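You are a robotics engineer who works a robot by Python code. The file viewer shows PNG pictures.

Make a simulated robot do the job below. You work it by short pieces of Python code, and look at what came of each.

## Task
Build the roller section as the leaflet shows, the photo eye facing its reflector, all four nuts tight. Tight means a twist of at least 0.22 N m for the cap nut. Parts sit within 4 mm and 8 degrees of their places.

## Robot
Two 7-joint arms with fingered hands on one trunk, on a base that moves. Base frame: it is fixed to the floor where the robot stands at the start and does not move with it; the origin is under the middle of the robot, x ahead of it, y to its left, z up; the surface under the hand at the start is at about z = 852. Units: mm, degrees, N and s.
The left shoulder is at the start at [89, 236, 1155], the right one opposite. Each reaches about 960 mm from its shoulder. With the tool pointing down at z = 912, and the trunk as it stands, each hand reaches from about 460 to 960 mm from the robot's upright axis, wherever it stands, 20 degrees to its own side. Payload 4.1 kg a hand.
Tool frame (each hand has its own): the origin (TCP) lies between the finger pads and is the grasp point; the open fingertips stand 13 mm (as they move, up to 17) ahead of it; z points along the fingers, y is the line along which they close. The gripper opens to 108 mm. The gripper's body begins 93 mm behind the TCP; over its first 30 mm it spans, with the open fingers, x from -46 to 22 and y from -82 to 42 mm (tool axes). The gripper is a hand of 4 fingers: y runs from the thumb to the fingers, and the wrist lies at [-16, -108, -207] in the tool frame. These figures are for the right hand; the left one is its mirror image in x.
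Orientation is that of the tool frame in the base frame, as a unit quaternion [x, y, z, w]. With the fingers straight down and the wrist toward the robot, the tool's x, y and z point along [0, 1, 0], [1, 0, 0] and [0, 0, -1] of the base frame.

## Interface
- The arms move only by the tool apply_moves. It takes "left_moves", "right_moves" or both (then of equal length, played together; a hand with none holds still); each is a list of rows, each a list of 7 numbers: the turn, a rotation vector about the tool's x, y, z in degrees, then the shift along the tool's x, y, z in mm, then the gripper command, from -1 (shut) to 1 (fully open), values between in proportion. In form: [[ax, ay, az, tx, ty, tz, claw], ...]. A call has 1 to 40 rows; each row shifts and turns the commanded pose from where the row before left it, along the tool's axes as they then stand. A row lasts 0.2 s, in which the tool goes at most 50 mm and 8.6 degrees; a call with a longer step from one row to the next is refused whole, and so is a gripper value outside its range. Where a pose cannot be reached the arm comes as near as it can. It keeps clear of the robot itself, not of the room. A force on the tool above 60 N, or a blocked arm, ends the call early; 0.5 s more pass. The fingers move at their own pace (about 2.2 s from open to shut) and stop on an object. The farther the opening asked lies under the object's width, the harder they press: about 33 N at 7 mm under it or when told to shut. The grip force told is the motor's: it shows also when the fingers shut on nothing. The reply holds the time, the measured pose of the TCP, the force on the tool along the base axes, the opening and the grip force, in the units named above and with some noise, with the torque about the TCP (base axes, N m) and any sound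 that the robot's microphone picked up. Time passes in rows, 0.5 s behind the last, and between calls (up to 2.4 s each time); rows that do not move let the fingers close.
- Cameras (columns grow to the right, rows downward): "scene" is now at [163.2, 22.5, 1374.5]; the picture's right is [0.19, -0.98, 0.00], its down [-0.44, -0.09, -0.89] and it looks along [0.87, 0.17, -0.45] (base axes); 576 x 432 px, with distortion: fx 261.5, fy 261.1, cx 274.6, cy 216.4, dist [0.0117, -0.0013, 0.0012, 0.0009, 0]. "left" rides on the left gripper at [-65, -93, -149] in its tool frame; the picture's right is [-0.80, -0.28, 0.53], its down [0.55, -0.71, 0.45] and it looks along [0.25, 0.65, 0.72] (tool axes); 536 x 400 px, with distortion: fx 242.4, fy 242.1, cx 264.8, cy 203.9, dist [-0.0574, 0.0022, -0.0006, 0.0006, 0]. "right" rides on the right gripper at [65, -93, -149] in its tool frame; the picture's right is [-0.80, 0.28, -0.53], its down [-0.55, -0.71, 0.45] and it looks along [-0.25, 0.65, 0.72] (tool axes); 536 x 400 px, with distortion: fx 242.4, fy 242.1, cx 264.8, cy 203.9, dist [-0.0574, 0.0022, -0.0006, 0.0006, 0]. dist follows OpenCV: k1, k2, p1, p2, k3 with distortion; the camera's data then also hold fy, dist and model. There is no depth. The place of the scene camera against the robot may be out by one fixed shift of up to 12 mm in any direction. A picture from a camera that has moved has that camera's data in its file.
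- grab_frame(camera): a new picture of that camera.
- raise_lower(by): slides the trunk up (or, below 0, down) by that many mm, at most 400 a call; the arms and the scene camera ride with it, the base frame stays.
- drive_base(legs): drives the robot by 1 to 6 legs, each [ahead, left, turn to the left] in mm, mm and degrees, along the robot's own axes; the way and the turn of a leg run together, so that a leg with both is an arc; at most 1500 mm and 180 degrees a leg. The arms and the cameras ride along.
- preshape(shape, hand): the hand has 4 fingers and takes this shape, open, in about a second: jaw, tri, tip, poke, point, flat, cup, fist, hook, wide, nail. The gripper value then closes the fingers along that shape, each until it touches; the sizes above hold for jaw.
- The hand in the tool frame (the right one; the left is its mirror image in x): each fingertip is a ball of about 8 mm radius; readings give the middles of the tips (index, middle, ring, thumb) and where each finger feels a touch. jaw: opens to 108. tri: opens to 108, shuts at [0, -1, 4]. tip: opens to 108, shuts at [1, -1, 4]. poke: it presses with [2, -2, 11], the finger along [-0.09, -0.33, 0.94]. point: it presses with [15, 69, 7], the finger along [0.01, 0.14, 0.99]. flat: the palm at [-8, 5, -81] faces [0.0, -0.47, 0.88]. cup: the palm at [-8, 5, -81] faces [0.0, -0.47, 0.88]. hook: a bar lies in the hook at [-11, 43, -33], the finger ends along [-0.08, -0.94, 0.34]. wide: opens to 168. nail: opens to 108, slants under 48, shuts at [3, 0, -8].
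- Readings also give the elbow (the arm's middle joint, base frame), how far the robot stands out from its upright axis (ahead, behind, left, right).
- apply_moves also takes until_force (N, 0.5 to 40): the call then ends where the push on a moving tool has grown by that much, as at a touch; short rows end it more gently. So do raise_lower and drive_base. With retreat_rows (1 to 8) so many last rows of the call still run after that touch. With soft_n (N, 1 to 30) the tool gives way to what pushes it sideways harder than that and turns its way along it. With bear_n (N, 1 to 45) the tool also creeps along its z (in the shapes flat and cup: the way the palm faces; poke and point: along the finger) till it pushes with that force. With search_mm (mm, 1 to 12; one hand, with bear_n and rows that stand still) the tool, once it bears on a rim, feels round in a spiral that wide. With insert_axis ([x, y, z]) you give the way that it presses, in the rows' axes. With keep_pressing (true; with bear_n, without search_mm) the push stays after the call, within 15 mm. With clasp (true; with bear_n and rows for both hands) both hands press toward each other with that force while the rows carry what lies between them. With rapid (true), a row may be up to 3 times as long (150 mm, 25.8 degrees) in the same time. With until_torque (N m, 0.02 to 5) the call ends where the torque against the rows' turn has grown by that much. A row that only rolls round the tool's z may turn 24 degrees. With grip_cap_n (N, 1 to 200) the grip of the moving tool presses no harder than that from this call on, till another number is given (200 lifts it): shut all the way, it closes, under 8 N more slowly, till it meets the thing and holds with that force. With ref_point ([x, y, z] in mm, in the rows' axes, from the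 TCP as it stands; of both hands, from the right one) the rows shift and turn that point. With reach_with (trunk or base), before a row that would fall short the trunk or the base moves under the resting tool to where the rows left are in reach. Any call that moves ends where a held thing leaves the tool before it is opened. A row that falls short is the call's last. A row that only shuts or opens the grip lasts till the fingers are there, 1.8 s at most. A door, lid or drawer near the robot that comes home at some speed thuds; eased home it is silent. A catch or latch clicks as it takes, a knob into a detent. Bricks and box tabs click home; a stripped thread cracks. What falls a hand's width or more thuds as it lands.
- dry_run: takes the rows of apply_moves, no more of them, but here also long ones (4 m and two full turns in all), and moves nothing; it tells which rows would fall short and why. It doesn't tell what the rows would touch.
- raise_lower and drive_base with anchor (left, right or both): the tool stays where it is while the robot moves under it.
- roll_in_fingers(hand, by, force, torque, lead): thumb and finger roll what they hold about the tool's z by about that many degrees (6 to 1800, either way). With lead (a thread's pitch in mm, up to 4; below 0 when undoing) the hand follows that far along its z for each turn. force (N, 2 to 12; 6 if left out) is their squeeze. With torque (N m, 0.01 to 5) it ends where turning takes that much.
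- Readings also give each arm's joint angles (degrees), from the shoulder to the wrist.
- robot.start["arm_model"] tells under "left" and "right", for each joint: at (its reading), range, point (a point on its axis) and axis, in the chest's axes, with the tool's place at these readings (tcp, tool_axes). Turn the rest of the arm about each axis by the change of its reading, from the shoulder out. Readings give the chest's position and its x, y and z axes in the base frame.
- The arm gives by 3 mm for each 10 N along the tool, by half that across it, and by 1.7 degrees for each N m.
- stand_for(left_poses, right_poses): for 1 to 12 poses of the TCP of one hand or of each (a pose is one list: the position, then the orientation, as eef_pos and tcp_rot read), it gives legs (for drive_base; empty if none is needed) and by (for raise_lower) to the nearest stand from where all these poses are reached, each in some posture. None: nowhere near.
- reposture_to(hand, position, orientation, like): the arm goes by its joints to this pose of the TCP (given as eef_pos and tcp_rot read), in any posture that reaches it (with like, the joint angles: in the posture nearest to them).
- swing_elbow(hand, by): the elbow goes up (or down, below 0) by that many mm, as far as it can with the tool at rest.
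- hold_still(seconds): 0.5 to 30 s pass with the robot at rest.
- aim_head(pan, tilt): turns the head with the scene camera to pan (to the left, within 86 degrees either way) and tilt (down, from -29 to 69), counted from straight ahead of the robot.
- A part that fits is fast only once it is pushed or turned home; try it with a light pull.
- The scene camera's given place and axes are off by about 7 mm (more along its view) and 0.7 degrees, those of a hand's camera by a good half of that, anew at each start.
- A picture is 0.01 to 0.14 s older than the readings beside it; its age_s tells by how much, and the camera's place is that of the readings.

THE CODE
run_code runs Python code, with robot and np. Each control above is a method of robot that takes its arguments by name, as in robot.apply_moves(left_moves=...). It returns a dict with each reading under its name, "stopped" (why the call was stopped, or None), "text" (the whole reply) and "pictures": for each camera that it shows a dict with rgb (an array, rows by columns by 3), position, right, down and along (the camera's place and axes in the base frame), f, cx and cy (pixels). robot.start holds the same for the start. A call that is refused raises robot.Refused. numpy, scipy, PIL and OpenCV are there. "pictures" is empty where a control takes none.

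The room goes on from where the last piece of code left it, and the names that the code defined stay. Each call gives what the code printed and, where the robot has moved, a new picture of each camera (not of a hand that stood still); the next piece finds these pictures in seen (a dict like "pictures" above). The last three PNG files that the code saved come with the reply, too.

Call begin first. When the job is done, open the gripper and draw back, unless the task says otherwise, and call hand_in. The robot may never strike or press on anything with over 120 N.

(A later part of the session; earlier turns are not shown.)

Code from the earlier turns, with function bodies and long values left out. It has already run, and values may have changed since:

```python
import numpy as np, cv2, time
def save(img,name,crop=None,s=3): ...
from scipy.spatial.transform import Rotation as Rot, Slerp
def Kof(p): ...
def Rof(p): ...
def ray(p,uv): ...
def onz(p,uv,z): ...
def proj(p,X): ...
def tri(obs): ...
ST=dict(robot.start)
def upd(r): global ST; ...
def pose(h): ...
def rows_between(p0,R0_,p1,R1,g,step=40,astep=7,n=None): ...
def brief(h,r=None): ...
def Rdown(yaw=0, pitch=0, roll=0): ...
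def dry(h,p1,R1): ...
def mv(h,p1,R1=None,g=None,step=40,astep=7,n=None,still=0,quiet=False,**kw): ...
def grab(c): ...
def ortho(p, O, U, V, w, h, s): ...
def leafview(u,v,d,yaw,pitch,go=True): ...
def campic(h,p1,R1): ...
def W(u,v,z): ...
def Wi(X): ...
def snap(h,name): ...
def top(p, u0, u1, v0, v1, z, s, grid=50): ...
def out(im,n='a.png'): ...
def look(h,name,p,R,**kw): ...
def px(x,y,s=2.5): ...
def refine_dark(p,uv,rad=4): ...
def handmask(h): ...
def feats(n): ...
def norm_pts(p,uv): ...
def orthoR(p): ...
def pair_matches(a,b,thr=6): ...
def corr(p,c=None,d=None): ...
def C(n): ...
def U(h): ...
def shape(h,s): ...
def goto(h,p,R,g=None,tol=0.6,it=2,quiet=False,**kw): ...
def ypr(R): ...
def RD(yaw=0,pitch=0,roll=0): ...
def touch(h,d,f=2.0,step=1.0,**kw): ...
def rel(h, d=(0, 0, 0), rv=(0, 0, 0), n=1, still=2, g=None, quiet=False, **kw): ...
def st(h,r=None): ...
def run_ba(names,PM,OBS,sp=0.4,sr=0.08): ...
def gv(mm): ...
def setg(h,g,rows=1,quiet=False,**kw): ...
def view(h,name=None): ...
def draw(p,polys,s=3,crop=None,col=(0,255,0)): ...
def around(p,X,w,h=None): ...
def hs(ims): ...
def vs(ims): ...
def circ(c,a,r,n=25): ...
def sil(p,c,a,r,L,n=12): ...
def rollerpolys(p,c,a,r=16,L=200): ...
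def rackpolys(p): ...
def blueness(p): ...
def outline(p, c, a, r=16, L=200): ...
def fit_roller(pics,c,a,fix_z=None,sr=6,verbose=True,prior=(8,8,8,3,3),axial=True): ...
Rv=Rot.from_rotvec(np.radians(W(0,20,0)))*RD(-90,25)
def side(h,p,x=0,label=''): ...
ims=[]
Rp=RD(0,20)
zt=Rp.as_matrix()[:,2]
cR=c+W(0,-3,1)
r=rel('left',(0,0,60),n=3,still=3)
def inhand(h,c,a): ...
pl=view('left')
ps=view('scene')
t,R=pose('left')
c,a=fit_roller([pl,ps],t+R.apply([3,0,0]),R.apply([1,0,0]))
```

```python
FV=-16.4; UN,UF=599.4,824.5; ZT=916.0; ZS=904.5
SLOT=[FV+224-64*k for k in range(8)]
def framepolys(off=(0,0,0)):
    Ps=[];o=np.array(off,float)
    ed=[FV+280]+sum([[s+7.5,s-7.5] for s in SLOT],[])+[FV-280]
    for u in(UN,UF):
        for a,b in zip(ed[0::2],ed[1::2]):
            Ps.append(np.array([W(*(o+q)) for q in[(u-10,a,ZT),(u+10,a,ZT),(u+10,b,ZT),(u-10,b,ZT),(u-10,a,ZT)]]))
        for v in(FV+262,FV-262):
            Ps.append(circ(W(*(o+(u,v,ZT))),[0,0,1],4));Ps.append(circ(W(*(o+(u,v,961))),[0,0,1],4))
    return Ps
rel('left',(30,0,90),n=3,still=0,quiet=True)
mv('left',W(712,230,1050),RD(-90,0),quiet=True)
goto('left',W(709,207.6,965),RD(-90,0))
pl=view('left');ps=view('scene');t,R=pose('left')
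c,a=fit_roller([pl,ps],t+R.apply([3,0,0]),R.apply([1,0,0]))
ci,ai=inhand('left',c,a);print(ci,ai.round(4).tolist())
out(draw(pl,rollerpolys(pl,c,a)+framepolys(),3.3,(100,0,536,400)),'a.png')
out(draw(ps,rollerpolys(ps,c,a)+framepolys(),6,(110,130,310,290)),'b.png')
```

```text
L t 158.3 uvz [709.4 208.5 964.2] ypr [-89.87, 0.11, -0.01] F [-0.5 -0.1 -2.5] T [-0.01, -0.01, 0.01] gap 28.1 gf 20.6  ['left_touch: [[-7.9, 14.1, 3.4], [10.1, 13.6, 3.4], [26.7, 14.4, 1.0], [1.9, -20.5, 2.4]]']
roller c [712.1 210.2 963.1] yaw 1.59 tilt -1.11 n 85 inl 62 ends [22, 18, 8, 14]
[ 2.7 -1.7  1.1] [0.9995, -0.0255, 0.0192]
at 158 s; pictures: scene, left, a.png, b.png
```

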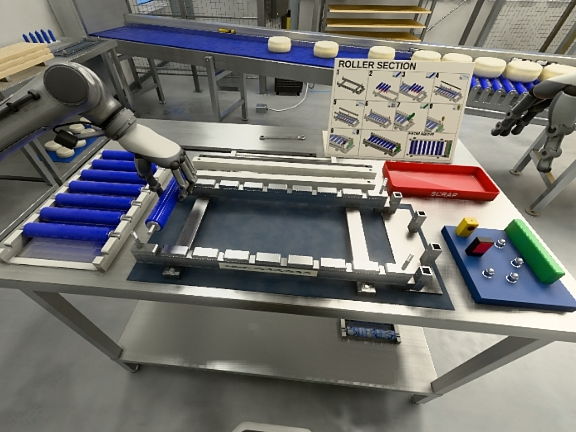

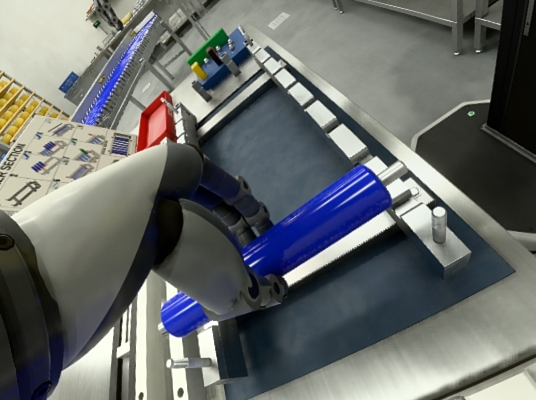

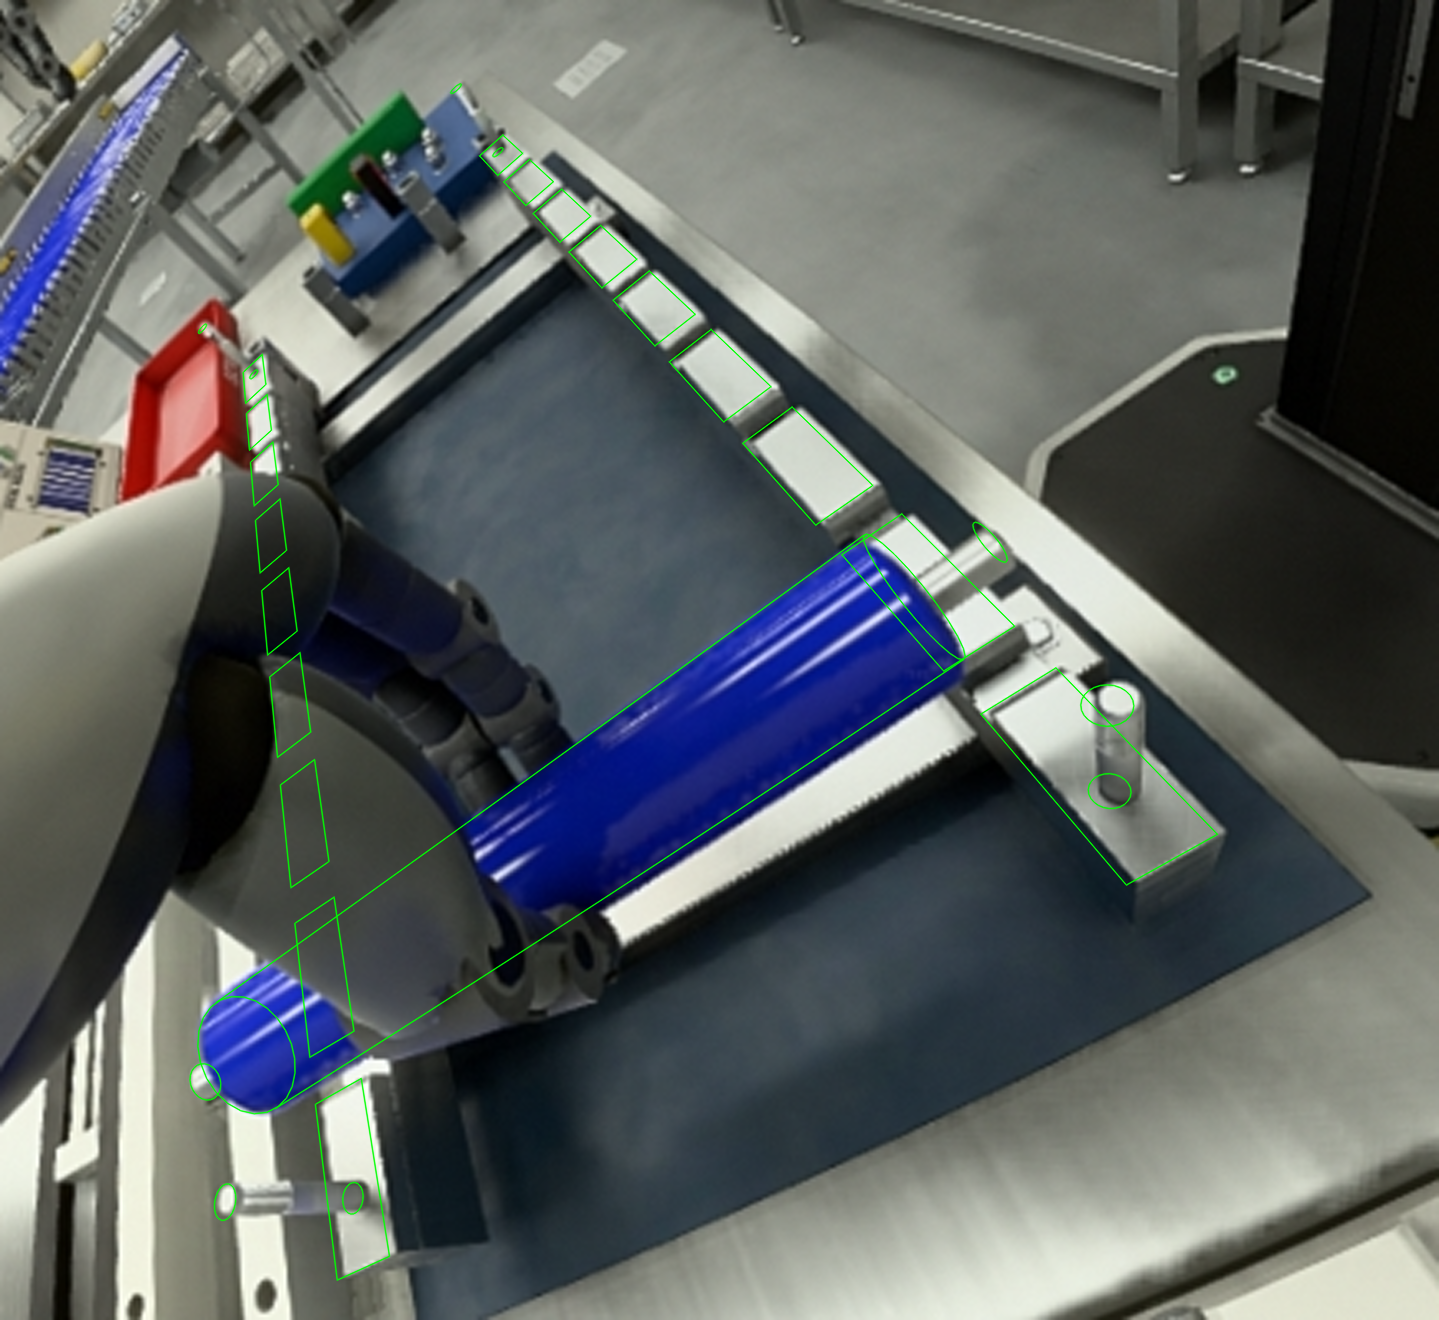

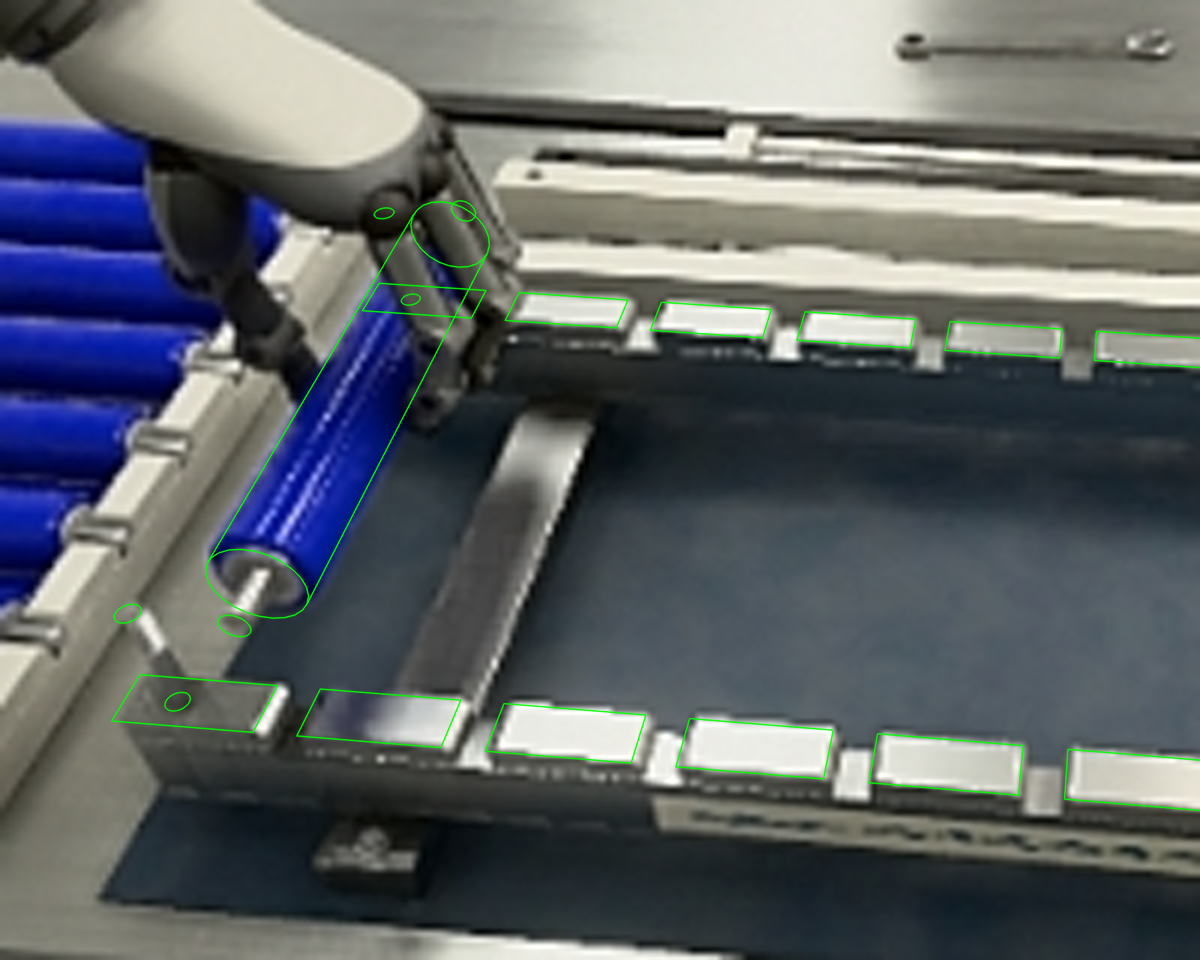

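```python
def align_pose(ci,ai,ct,at,Rnom):
    a=Rnom.apply(ai); ax=np.cross(a,at); s=np.linalg.norm(ax)
    Rc=Rot.from_rotvec(ax/s*np.arcsin(s)) if s>1e-9 else Rot.identity()
    R=Rc*Rnom; return ct-R.apply(ci),R
p1,R1=align_pose(ci,ai,W(711.2,SLOT[0],936),W(1,0,0),RD(-90,0))
goto('left',p1,R1)
r=mv('left',p1+[0,0,-31],R1,step=2,quiet=True,until_force=3,still=1); st('left',r)
pl=view('left');ps=view('scene');t,R=pose('left')
c,a=fit_roller([pl,ps],t+R.apply(ci),R.apply(ai))
out(hs([draw(pl,[],4,(300,120,500,300)),draw(pl,[],4,(120,240,280,400))]),'a.png')
```

```text
L t 161.0 uvz [708.8 207.1 936.3] ypr [-91.36, -0.16, 1.16] F [-0.1 -0.6 -1.7] T [0.0, 0.0, -0.01] gap 27.3 gf 19.7  ['left_touch: [[-9.0, 13.9, 2.6], [9.3, 13.4, 3.6], [27.3, 13.9, 1.3], [1.7, -20.2, 2.2]]']
L t 164.4 uvz [706.4 205.6 911. ] ypr [-91.25, -0.16, 1.04] F [-1.3  1.   0.3] T [0.02, -0.01, 0.08] gap 27.3 gf 19.9 STOP stopped in row 15 (left hand): the force on the tool changed by as much as was asked; the commanded pose now lies on the row's line, as far along as the tool got ['left_touch: [[-8.5, 14.8, 3.1], [8.3, 14.3, 3.0], [27.0, 14.0, 1.1], [2.2, -20.4, 2.4]]']
roller c [710.3 207.7 909.1] yaw 0.32 tilt 0.2 n 80 inl 59 ends [23, 17, 9, 10]
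at 164 s; pictures: scene, left, a.png
```

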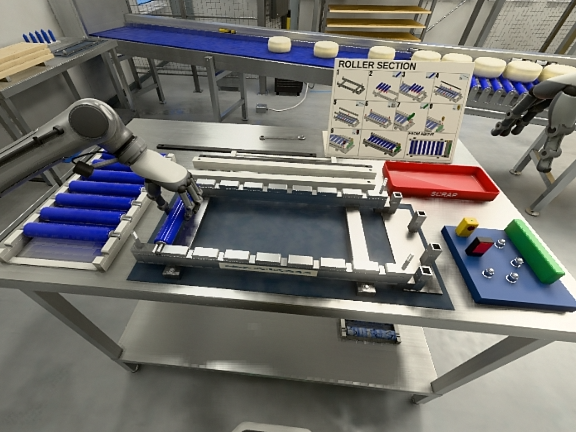

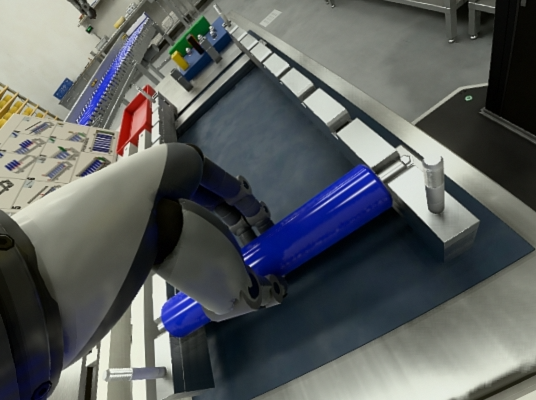

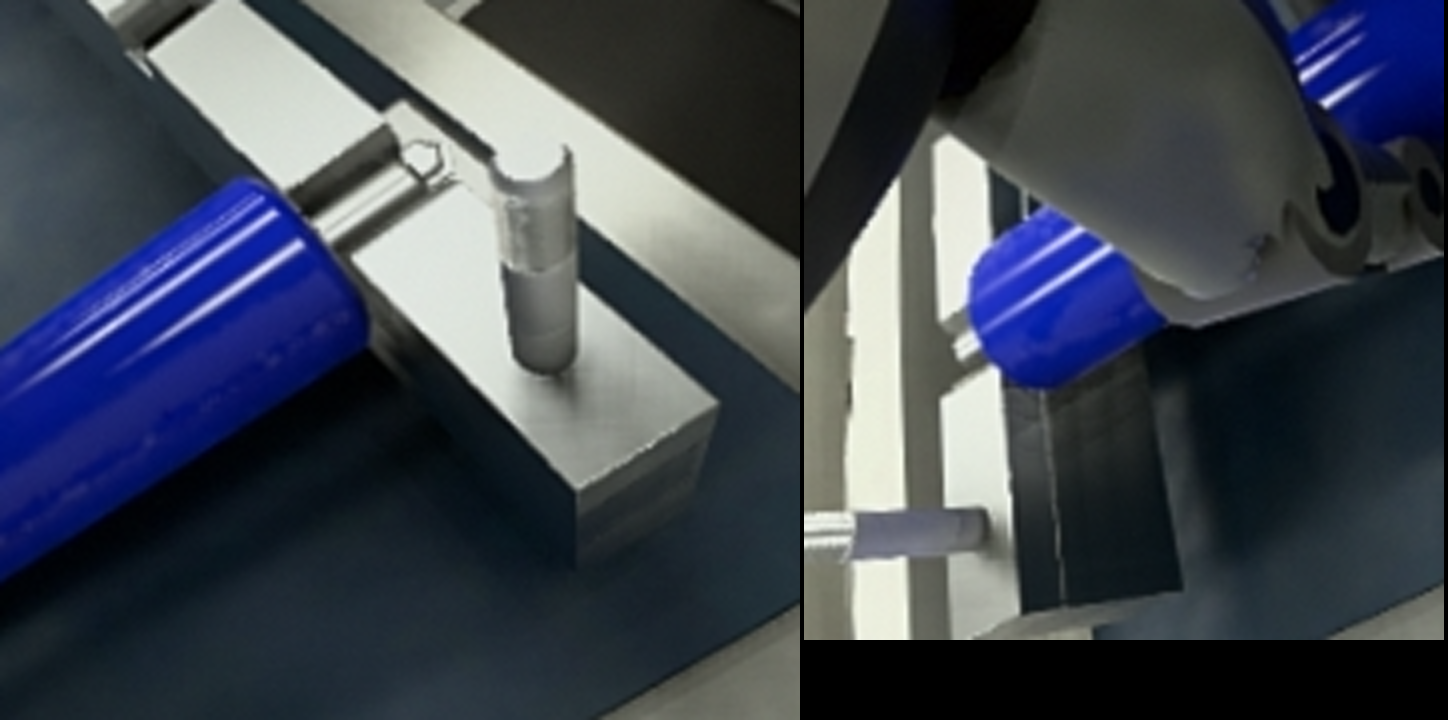

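```python
setg('left',gv(44),rows=2)
rel('left',(0,0,30),n=4,still=0); rel('left',(0,0,60),n=2)
pl=view('left');ps=view('scene')
c,a=fit_roller([pl,ps],W(711.5,SLOT[0],908.5),W(1,0,0))
out(draw(pl,rollerpolys(pl,c,a),3.3,(150,100,536,400)),'a.png')
```

```text
L t 165.8 uvz [706.4 206.1 911.2] ypr [-91.36, -0.16, 1.04] F [ 0.1 -0.2 -0.3] T [-0.01, -0.02, -0.02] gap 43.9 gf 0.1  ['left_mean force: [-0.24, 0.07, -0.07]']
[[-9.1, 28.5, 4.1], [8.9, 29.9, 3.7], [26.1, 30.5, 0.7], [3.4, -30.7, 2.9]]
L t 167.0 uvz [706.3 204.6 941.1] ypr [-91.36, -0.16, 1.16] F [-1.   0.6 -0.4] T [0.01, -0.03, 0.01] gap 43.9 gf 0.1  
L t 168.0 uvz [ 707.   205.  1001.2] ypr [-91.36, -0.16, 1.16] F [-0.7  0.3  0.5] T [0.01, 0.03, 0.03] gap 43.9 gf 0.2  ['left_mean force: [-0.16, 0.16, -0.12]']
roller c [709.8 208.1 907.4] yaw 0.04 tilt -1.6 n 120 inl 67 ends [23, 28, 4, 12]
at 168 s; pictures: scene, left, a.png
```

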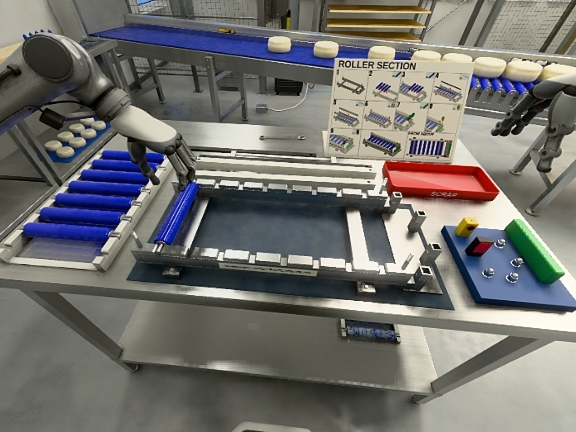

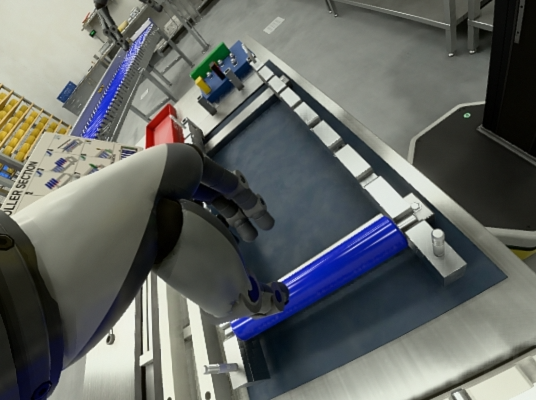

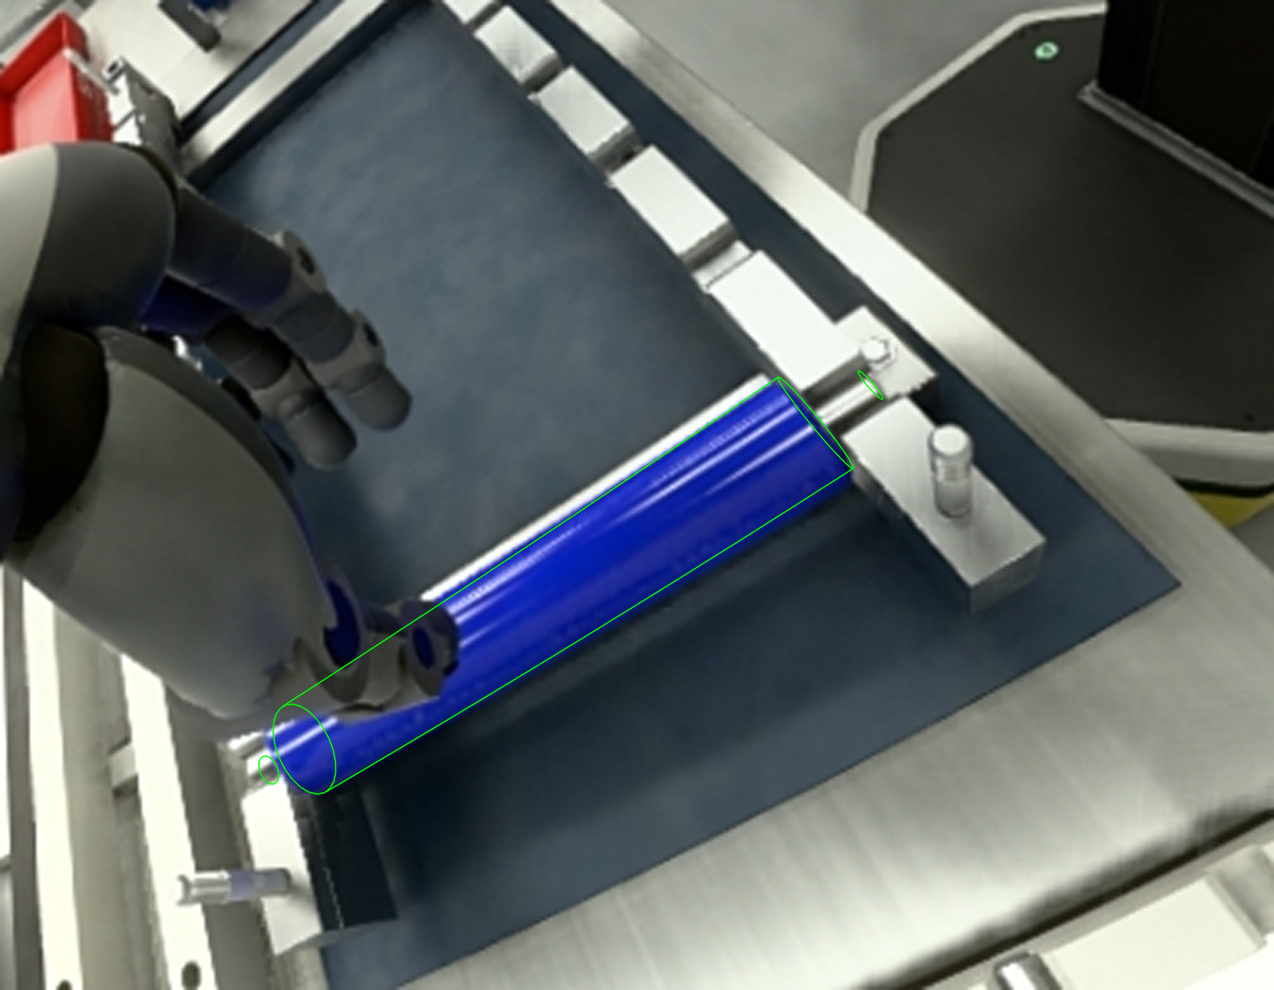

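```python
OCC={}
m=np.zeros((400,536),np.uint8)
cv2.fillPoly(m,[np.array([(0,210),(160,140),(200,143),(250,170),(275,215),(272,235),(245,250),(258,270),(290,272),(292,300),(260,320),(212,326),(150,275),(60,400),(0,400)],np.int32)],1)
OCC['left']=m.astype(bool)
def viewo(h):
    p=view(h); p['occ']=OCC.get(h); return p
def pick_roller(k):
    u=597.5+54*k
    Rp=RD(0,20); zt=Rp.as_matrix()[:,2]; cR=W(u,449,878)
    t=U('left')
    mv('left',W(t[0],t[1],1030),quiet=True,g=gv(39))
    mv('left',W(u-45,449,1020),Rp,quiet=True)
    goto('left',cR-40*zt,Rp,quiet=True)
    c,a=fit_roller([viewo('left')],W(u,452,877),W(0,1,0),prior=(4,4,0.1,1,0.05),sr=4)
    if np.linalg.norm(c-W(u,452,877))>4: print('odd fit'); return False
    cR=c+W(-0.5,-3,1)
    goto('left',cR-30*zt,Rp,quiet=True)
    r=mv('left',cR,Rp,step=3,quiet=True,until_force=4,still=1); st('left',r)
    if r['stopped']: return False
    setg('left',-1,rows=3,grip_cap_n=20)
    if not 25<ST['left_finger_gap']<32: return False
    r=rel('left',(0,0,20),n=5,still=0,quiet=True)
    r=rel('left',(0,0,130),n=4,still=3)
    return True
CI,AI=ci.copy(),ai.copy()
def stage(v,z=990):
    t=U('left')
    mv('left',W(709,(t[1]+v)/2,1040),RD(-50,8),quiet=True)
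    mv('left',W(709,v,1030),RD(-91.4,0,1.1),quiet=True)
    goto('left',W(709,v,z),RD(-91.4,0,1.1),quiet=True)
    pl=viewo('left');ps=view('scene');t,R=pose('left')
    c,a=fit_roller([pl,ps],t+R.apply(CI),R.apply(AI),sr=4,prior=(4,2,2,2,2))
    ci,ai=inhand('left',c,a);print(ci,ai.round(4).tolist())
    out(hs([draw(pl,rollerpolys(pl,c,a),3,(140,130,430,360)),draw(ps,rollerpolys(ps,c,a),5,around(ps,c,60))]),'a.png')
    return ci,ai
if pick_roller(1): ci,ai=stage(SLOT[1])
```

```text
roller c [651.9 452.7 877. ] yaw 89.96 tilt 0.0 n 32 inl 25 ends [15, 0, 2, 8]
L t 179.8 uvz [651.4 448.9 878.6] ypr [-0.05, 19.92, -0.04] F [ 0.5 -0.2  0.5] T [0.02, -0.0, 0.0] gap 39.8 gf 0.0  
L t 181.5 uvz [651.3 448.9 878.6] ypr [-0.03, 20.0, -0.13] F [-0.8 -0.2  0.9] T [0.02, 0.03, -0.02] gap 29.1 gf 19.6  ['left_mean force: [-0.24, 0.03, 0.11]', 'left_touch: [[-8.7, 15.9, 3.4], [9.7, 16.9, 3.5], [27.8, 14.3, 1.2], [2.0, -19.1, 3.0]]']
[[-8.3, 20.9, 4.3], [10.1, 20.6, 4.5], [26.5, 20.4, -0.5], [2.2, -24.8, 3.5]]
L t 184.9 uvz [ 651.3  450.9 1029.3] ypr [-0.02, 19.91, -0.21] F [-0.3 -0.5 -2.9] T [-0.0, -0.03, -0.01] gap 29.4 gf 19.7  ['left_mean force: [-0.15, -0.32, -1.58]', 'left_touch: [[-9.0, 15.6, 3.6], [9.8, 16.4, 4.2], [27.6, 15.8, 1.4], [1.8, -19.0, 2.7]]']
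roller c [712.2 141.2 986.4] yaw 0.48 tilt 2.61 n 75 inl 57 ends [20, 13, 9, 15]
[ 3.7 -0.2  4.5] [0.9993, -0.0281, -0.0254]
at 192 s; pictures: scene, left, a.png
```

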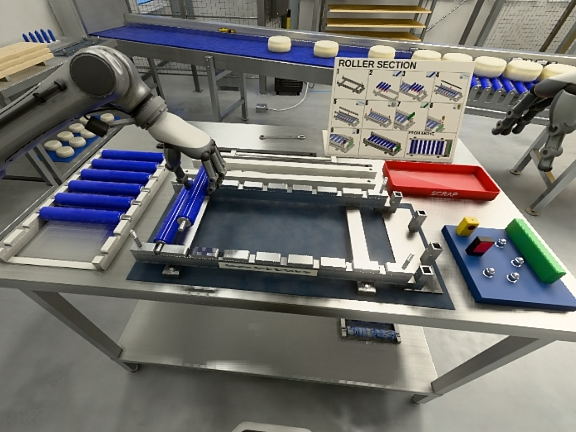

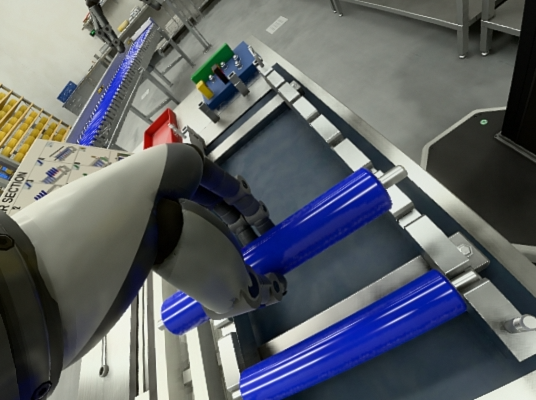

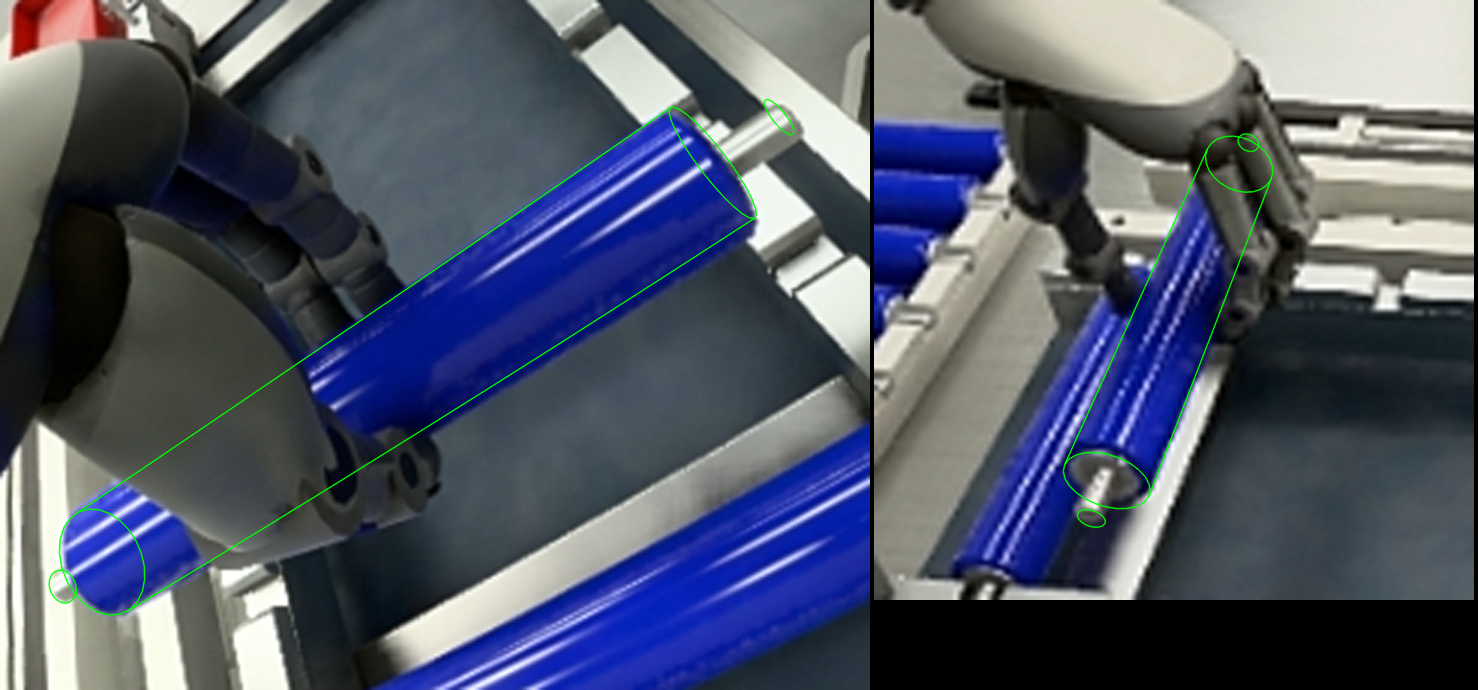

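```python
def place_roller(k,ci,ai):
    ai=ai*np.array([1,1,0.7]); ai/=np.linalg.norm(ai)
    p1,R1=align_pose(ci,ai,W(711.6,SLOT[k],936),W(1,0,0),RD(-90,0))
    goto('left',p1,R1,quiet=True)
    r=mv('left',p1+[0,0,-32],R1,step=2,quiet=True,until_force=4,still=1); st('left',r)
    t,R=pose('left'); cz=(t+R.apply(ci))[2]
    pl=viewo('left');ps=view('scene')
    c,a=fit_roller([pl,ps],t+R.apply(ci),R.apply(ai),sr=3,prior=(3,2,2,1,1))
    out(hs([draw(pl,[],4,(300,120,500,300)),draw(pl,[],4,(120,240,280,400))]),'b.png')
    print('centre z',cz)
    return cz
def release_roller():
    setg('left',gv(43),rows=2,quiet=True)
    rel('left',(0,0,30),n=4,still=0,quiet=True); rel('left',(0,0,60),n=2,still=1)
cz=place_roller(1,ci,ai)
```

```text
L t 198.4 uvz [708.4 143.1 915.2] ypr [-91.47, 0.19, -0.7] F [-0.1 -1.1 -0.6] T [0.01, -0.08, 0.1] gap 29.2 gf 19.8 STOP stopped in row 15 (left hand): the force on the tool changed by as much as was asked; the commanded pose now lies on the row's line, as far along as the tool got ['left_touch: [[-8.0, 15.8, 3.6], [8.8, 16.4, 4.5], [26.6, 15.7, 1.9], [2.2, -18.9, 3.4]]']
roller c [712.4 142.8 910.9] yaw 0.55 tilt 0.48 n 77 inl 62 ends [21, 16, 9, 16]
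centre z 910.690179874965
at 198 s; pictures: scene, left, b.png
```

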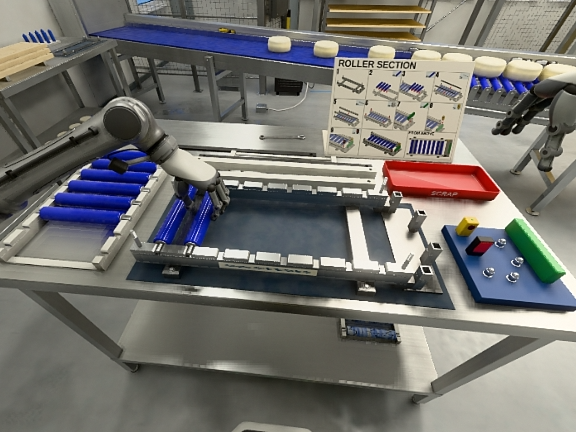

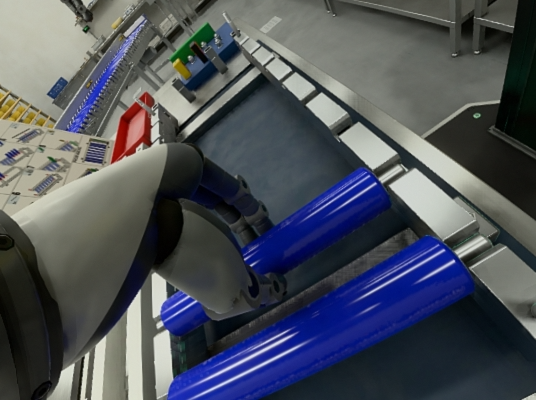

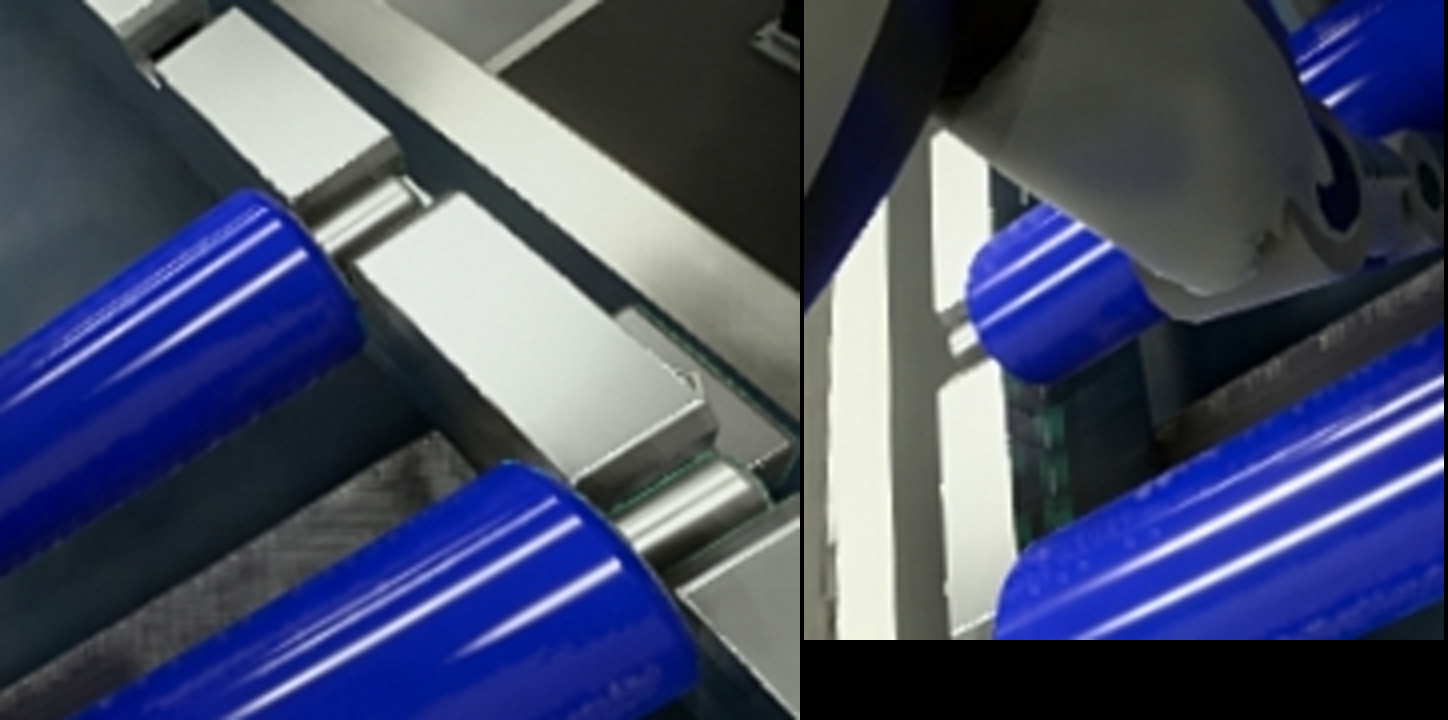

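```python
release_roller()
CI=np.array([3.3,-1,2.5]);AI=np.array([1,-0.027,0.]);AI/=np.linalg.norm(AI)
if pick_roller(2):
    ci,ai=stage(SLOT[2]); cz=place_roller(2,ci,ai)
```

```text
L t 201.9 uvz [ 710.   145.1 1004.5] ypr [-91.48, 0.06, -0.81] F [0.  0.1 0.3] T [0.0, 0.02, -0.01] gap 43.9 gf 0.0  
roller c [706.6 452.4 877. ] yaw 89.68 tilt 0.0 n 30 inl 26 ends [15, 0, 3, 8]
L t 212.5 uvz [706.  450.  879.3] ypr [-0.45, 19.74, -0.12] F [-0.8 -0.6  0.4] T [0.0, 0.0, -0.02] gap 38.6 gf 0.0  ['left_touch: [-, -, -, [1.4, -19.8, 2.9]]']
L t 214.0 uvz [706.6 449.3 880.1] ypr [-0.39, 19.77, 0.03] F [0.1 0.3 0.7] T [-0.04, -0.01, -0.02] gap 26.4 gf 19.9  ['left_mean force: [0.42, 0.05, 0.32]', 'left_touch: [[-8.1, 14.3, 5.3], [9.5, 14.5, 3.6], [26.9, 14.2, 1.7], [2.0, -21.3, 3.1]]']
[[-8.4, 19.2, 5.7], [8.9, 18.8, 3.8], [27.4, 18.9, 2.2], [1.9, -25.8, 3.1]]
L t 217.4 uvz [ 707.6  448.2 1029.5] ypr [-0.4, 19.85, 0.11] F [-0.2 -0.1 -1.5] T [0.01, -0.0, 0.0] gap 26.1 gf 20.1  ['left_mean force: [-0.02, 0.47, -1.49]', 'left_touch: [[-7.7, 14.1, 4.8], [10.1, 14.2, 4.4], [28.6, 13.8, 1.6], [1.7, -21.2, 3.9]]']
roller c [712.2  83.4 985.4] yaw -0.57 tilt 0.82 n 74 inl 59 ends [24, 14, 9, 12]
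[ 3.  -3.4  5.1] [0.9999, -0.0138, 0.0057]
L t 231.8 uvz [709.1  76.5 915.1] ypr [-90.68, 0.02, 0.34] F [-0.4  0.2 -0.3] T [-0.01, -0.02, 0.04] gap 25.7 gf 19.9 STOP stopped in row 17 (left hand): the force on the tool changed by as much as was asked; the commanded pose now lies on the row's line, as far along as the tool got ['left_touch: [[-8.7, 14.1, 4.2], [9.3, 14.3, 4.7], [26.4, 15.0, 2.4], [1.3, -20.5, 2.5]]']
roller c [712.2  79.5 910.5] yaw 0.14 tilt -0.06 n 83 inl 68 ends [22, 22, 8, 16]
centre z 910.0658531160074
at 232 s; pictures: scene, left, a.png, b.png
```

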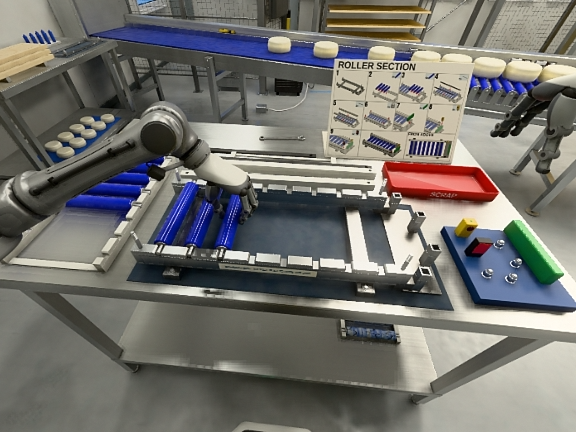

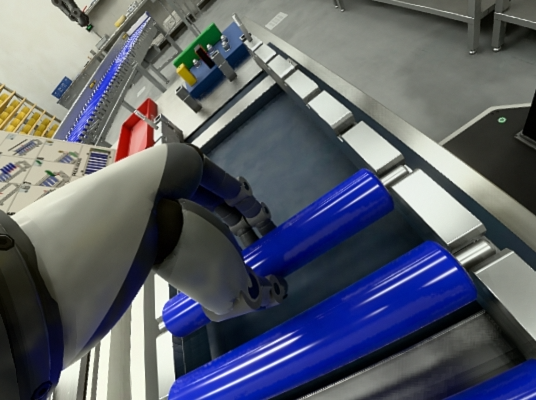

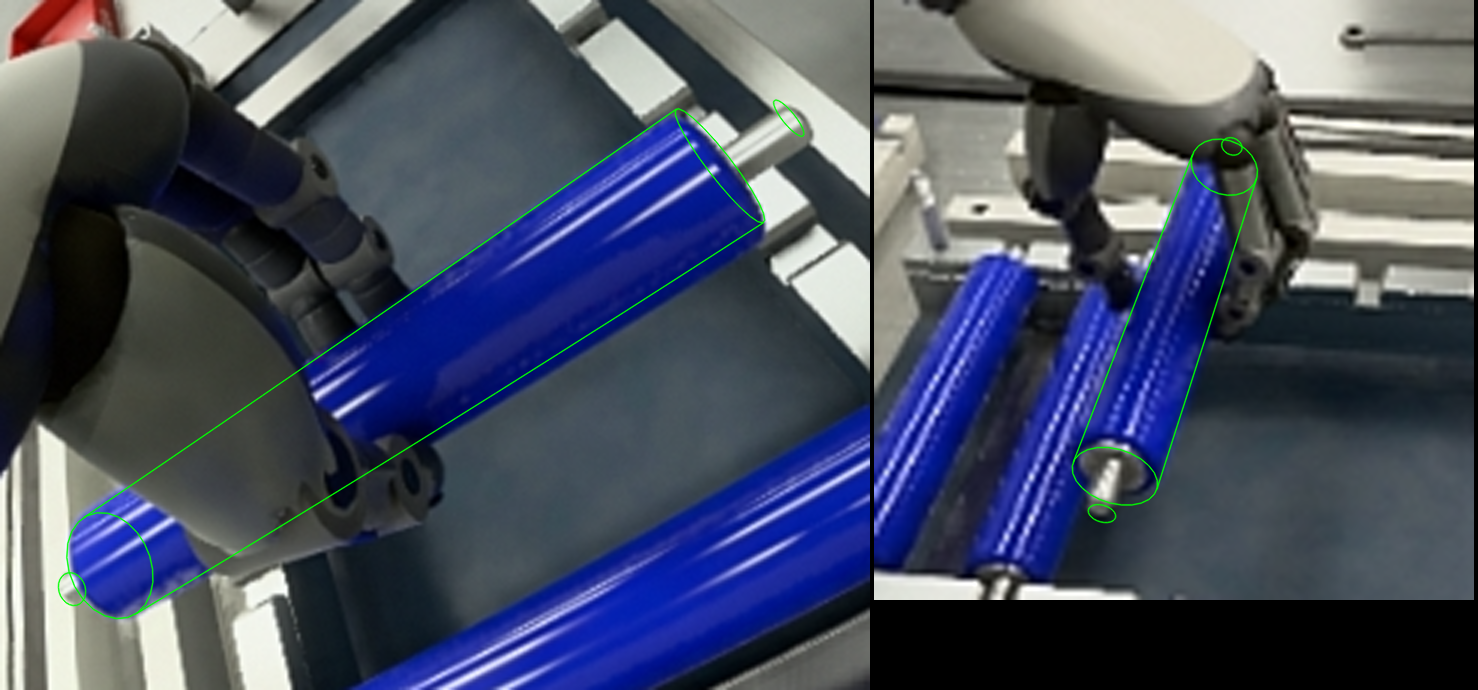

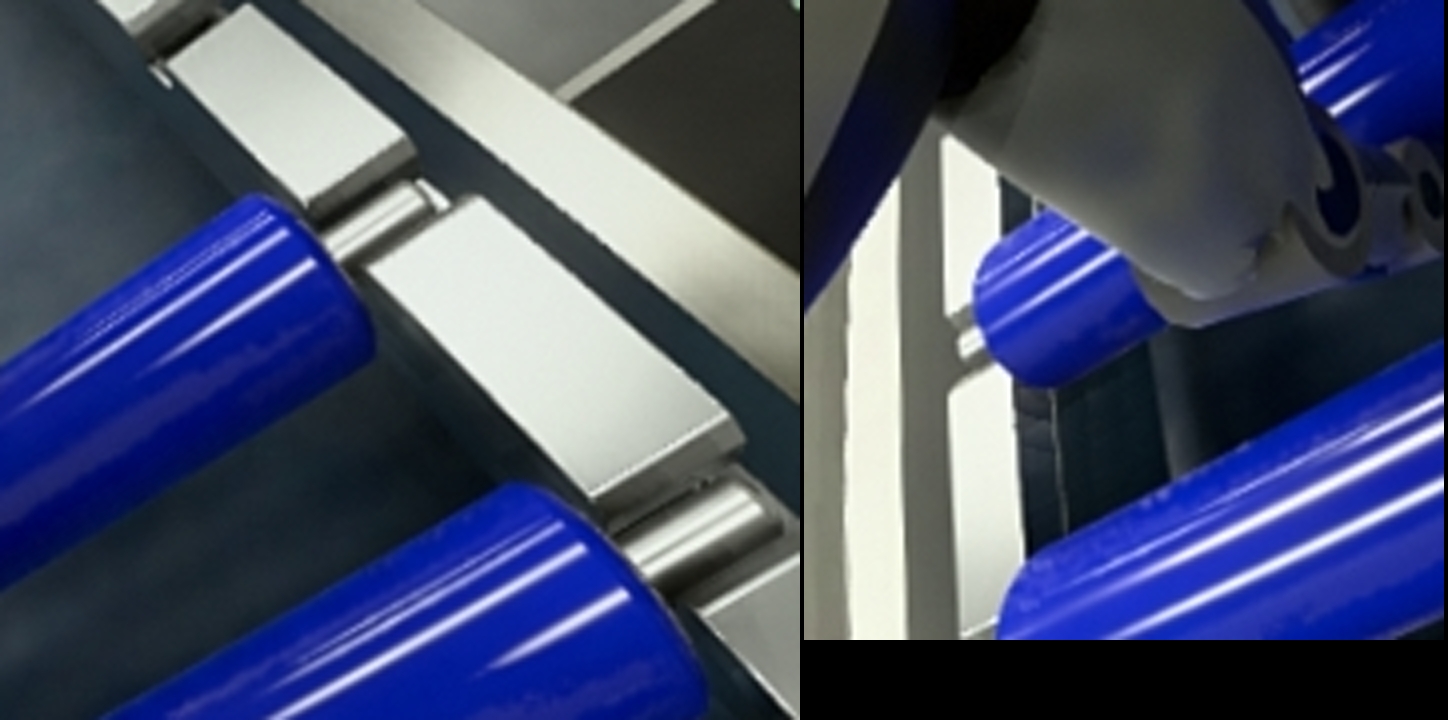

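```python
def pick_roller(k):
    u=597.5+54*k
    Rp=RD(0,20); zt=Rp.as_matrix()[:,2]; cR=W(u,449,878)
    t=U('left')
    mv('left',W(t[0],t[1],1030),quiet=True,g=gv(40))
    mv('left',W(u-45,449,1020),Rp,quiet=True)
    goto('left',cR-40*zt,Rp,quiet=True)
    c,a=fit_roller([viewo('left')],W(u,452,877),W(0,1,0),prior=(4,4,0.1,1,0.05),sr=4)
    if np.linalg.norm(c-W(u,452,877))>4: print('odd fit'); return False
    cR=c+W(-1,-3,0.3)
    goto('left',cR-30*zt,Rp,quiet=True)
    r=mv('left',cR,Rp,step=3,quiet=True,until_force=4,still=1); st('left',r)
    if r['stopped'] and U('left')[2]>881.5: return False
    setg('left',-1,rows=3,grip_cap_n=20)
    if not 24<ST['left_finger_gap']<32: return False
    r=rel('left',(0,0,20),n=5,still=0,quiet=True)
    r=rel('left',(0,0,130),n=4,still=3)
    return True
for k in (3,4):
    release_roller()
    if not pick_roller(k): break
    ci,ai=stage(SLOT[k]); cz=place_roller(k,ci,ai)
    if cz>912.5: break
print('last',k)
```

```text
L t 235.3 uvz [ 709.1   77.  1003.2] ypr [-90.79, 0.02, 0.34] F [0.2 0.6 0.2] T [-0.03, 0.0, 0.02] gap 41.9 gf 0.1  
roller c [759.8 453.1 877.1] yaw 90.54 tilt 0.01 n 29 inl 25 ends [11, 0, 6, 8]
L t 246.7 uvz [759.7 449.  875.9] ypr [0.03, 19.81, -0.45] F [ 0.  -0.6  1.4] T [0.01, -0.02, 0.04] gap 38.9 gf 0.0  
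L t 248.0 uvz [759.6 449.2 875.4] ypr [-0.01, 19.67, -0.27] F [ 0.1 -0.8 -0.2] T [0.07, -0.02, -0.08] gap 28.7 gf 20.1  ['left_mean force: [0.37, 0.05, 0.21]', 'left_touch: [[-8.1, 16.5, 2.8], [9.9, 17.2, 2.8], [27.9, 17.4, 0.8], [1.9, -18.0, 2.1]]']
[[-8.0, 22.2, 3.7], [9.0, 21.6, 4.1], [28.3, 21.3, 0.4], [0.9, -23.0, 3.5]]
L t 251.4 uvz [ 756.5  449.  1024.9] ypr [0.26, 19.72, -0.41] F [ 0.1 -0.3 -1.3] T [-0.01, -0.03, -0.02] gap 26.5 gf 20.2  ['left_mean force: [-0.24, -0.26, -1.82]', 'left_touch: [[-9.0, 16.0, 4.3], [9.2, 16.0, 2.5], [26.9, 16.1, 1.2], [1.4, -18.1, 3.8]]']
roller c [714.   15.8 989.4] yaw -0.42 tilt 1.8 n 89 inl 71 ends [31, 18, 7, 15]
[5.  0.4 1.9] [0.9998, -0.0166, -0.0147]
L t 265.3 uvz [705.7  15.  911.1] ypr [-90.79, 0.07, -0.69] F [ 0.3 -1.3 -0.6] T [0.0, -0.05, 0.1] gap 26.1 gf 19.8 STOP stopped in row 15 (left hand): the force on the tool changed by as much as was asked; the commanded pose now lies on the row's line, as far along as the tool got ['left_touch: [[-10.7, 17.8, 4.6], [9.0, 15.8, 3.4], [26.6, 15.6, -0.1], [1.3, -18.3, 3.3]]']
roller c [709.7  16.1 909.4] yaw 0.55 tilt 0.28 n 81 inl 66 ends [23, 18, 9, 16]
centre z 909.1384502736471
L t 268.8 uvz [706.   15.9 999. ] ypr [-90.79, -0.06, -0.8] F [ 1.  -0.2 -0.1] T [0.04, 0.0, -0.02] gap 41.7 gf 0.2  
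roller c [812.2 452.8 877. ] yaw 89.47 tilt -0.01 n 31 inl 24 ends [14, 0, 3, 7]
L t 280.0 uvz [812.2 448.  879.8] ypr [0.2, 20.02, -0.01] F [-0.   0.5  0.3] T [0.02, 0.02, -0.02] gap 39.3 gf 0.1  
L t 281.7 uvz [812.7 448.  879.9] ypr [0.11, 20.01, 0.01] F [2.7 0.3 0.5] T [0.03, -0.02, -0.06] gap 27.4 gf 20.5  ['left_mean force: [1.16, 0.31, 0.6]', 'left_touch: [[-8.6, 16.5, 4.8], [10.0, 16.1, 3.4], [27.2, 15.2, 2.2], [1.2, -18.1, 2.9]]']
[[-9.4, 21.2, 4.5], [9.9, 21.2, 3.7], [26.1, 21.5, 0.7], [0.1, -23.9, 3.8]]
L t 285.1 uvz [ 811.1  451.3 1029.6] ypr [0.2, 20.02, -0.01] F [ 0.1 -0.2 -2.1] T [-0.02, 0.02, 0.0] gap 26.2 gf 19.7  ['left_mean force: [-0.14, -0.06, -1.86]', 'left_touch: [[-8.2, 16.1, 5.0], [9.7, 16.5, 3.9], [28.5, 15.1, 1.7], [1.9, -18.8, 2.7]]']
roller c [713.7 -50.1 985. ] yaw -1.26 tilt 1.78 n 93 inl 73 ends [34, 16, 8, 15]
[4.3 1.  5.9] [1.0, 0.0041, -0.0091]
L t 300.3 uvz [706.3 -49.4 914.4] ypr [-89.64, -0.16, -0.56] F [ 0.1  0.2 -0.1] T [-0.02, -0.09, 0.01] gap 25.7 gf 19.8 STOP stopped in row 16 (left hand): the force on the tool changed by as much as was asked; the commanded pose now lies on the row's line, as far along as the tool got ['left_touch: [[-9.3, 15.7, 5.4], [10.0, 15.6, 3.4], [27.6, 16.0, 1.1], [0.7, -19.1, 3.0]]']
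roller c [711.3 -49.3 909.9] yaw 0.8 tilt 0.48 n 85 inl 69 ends [27, 17, 9, 16]
centre z 908.4547216574845
last 4
at 300 s; pictures: scene, left, a.png, b.png
```

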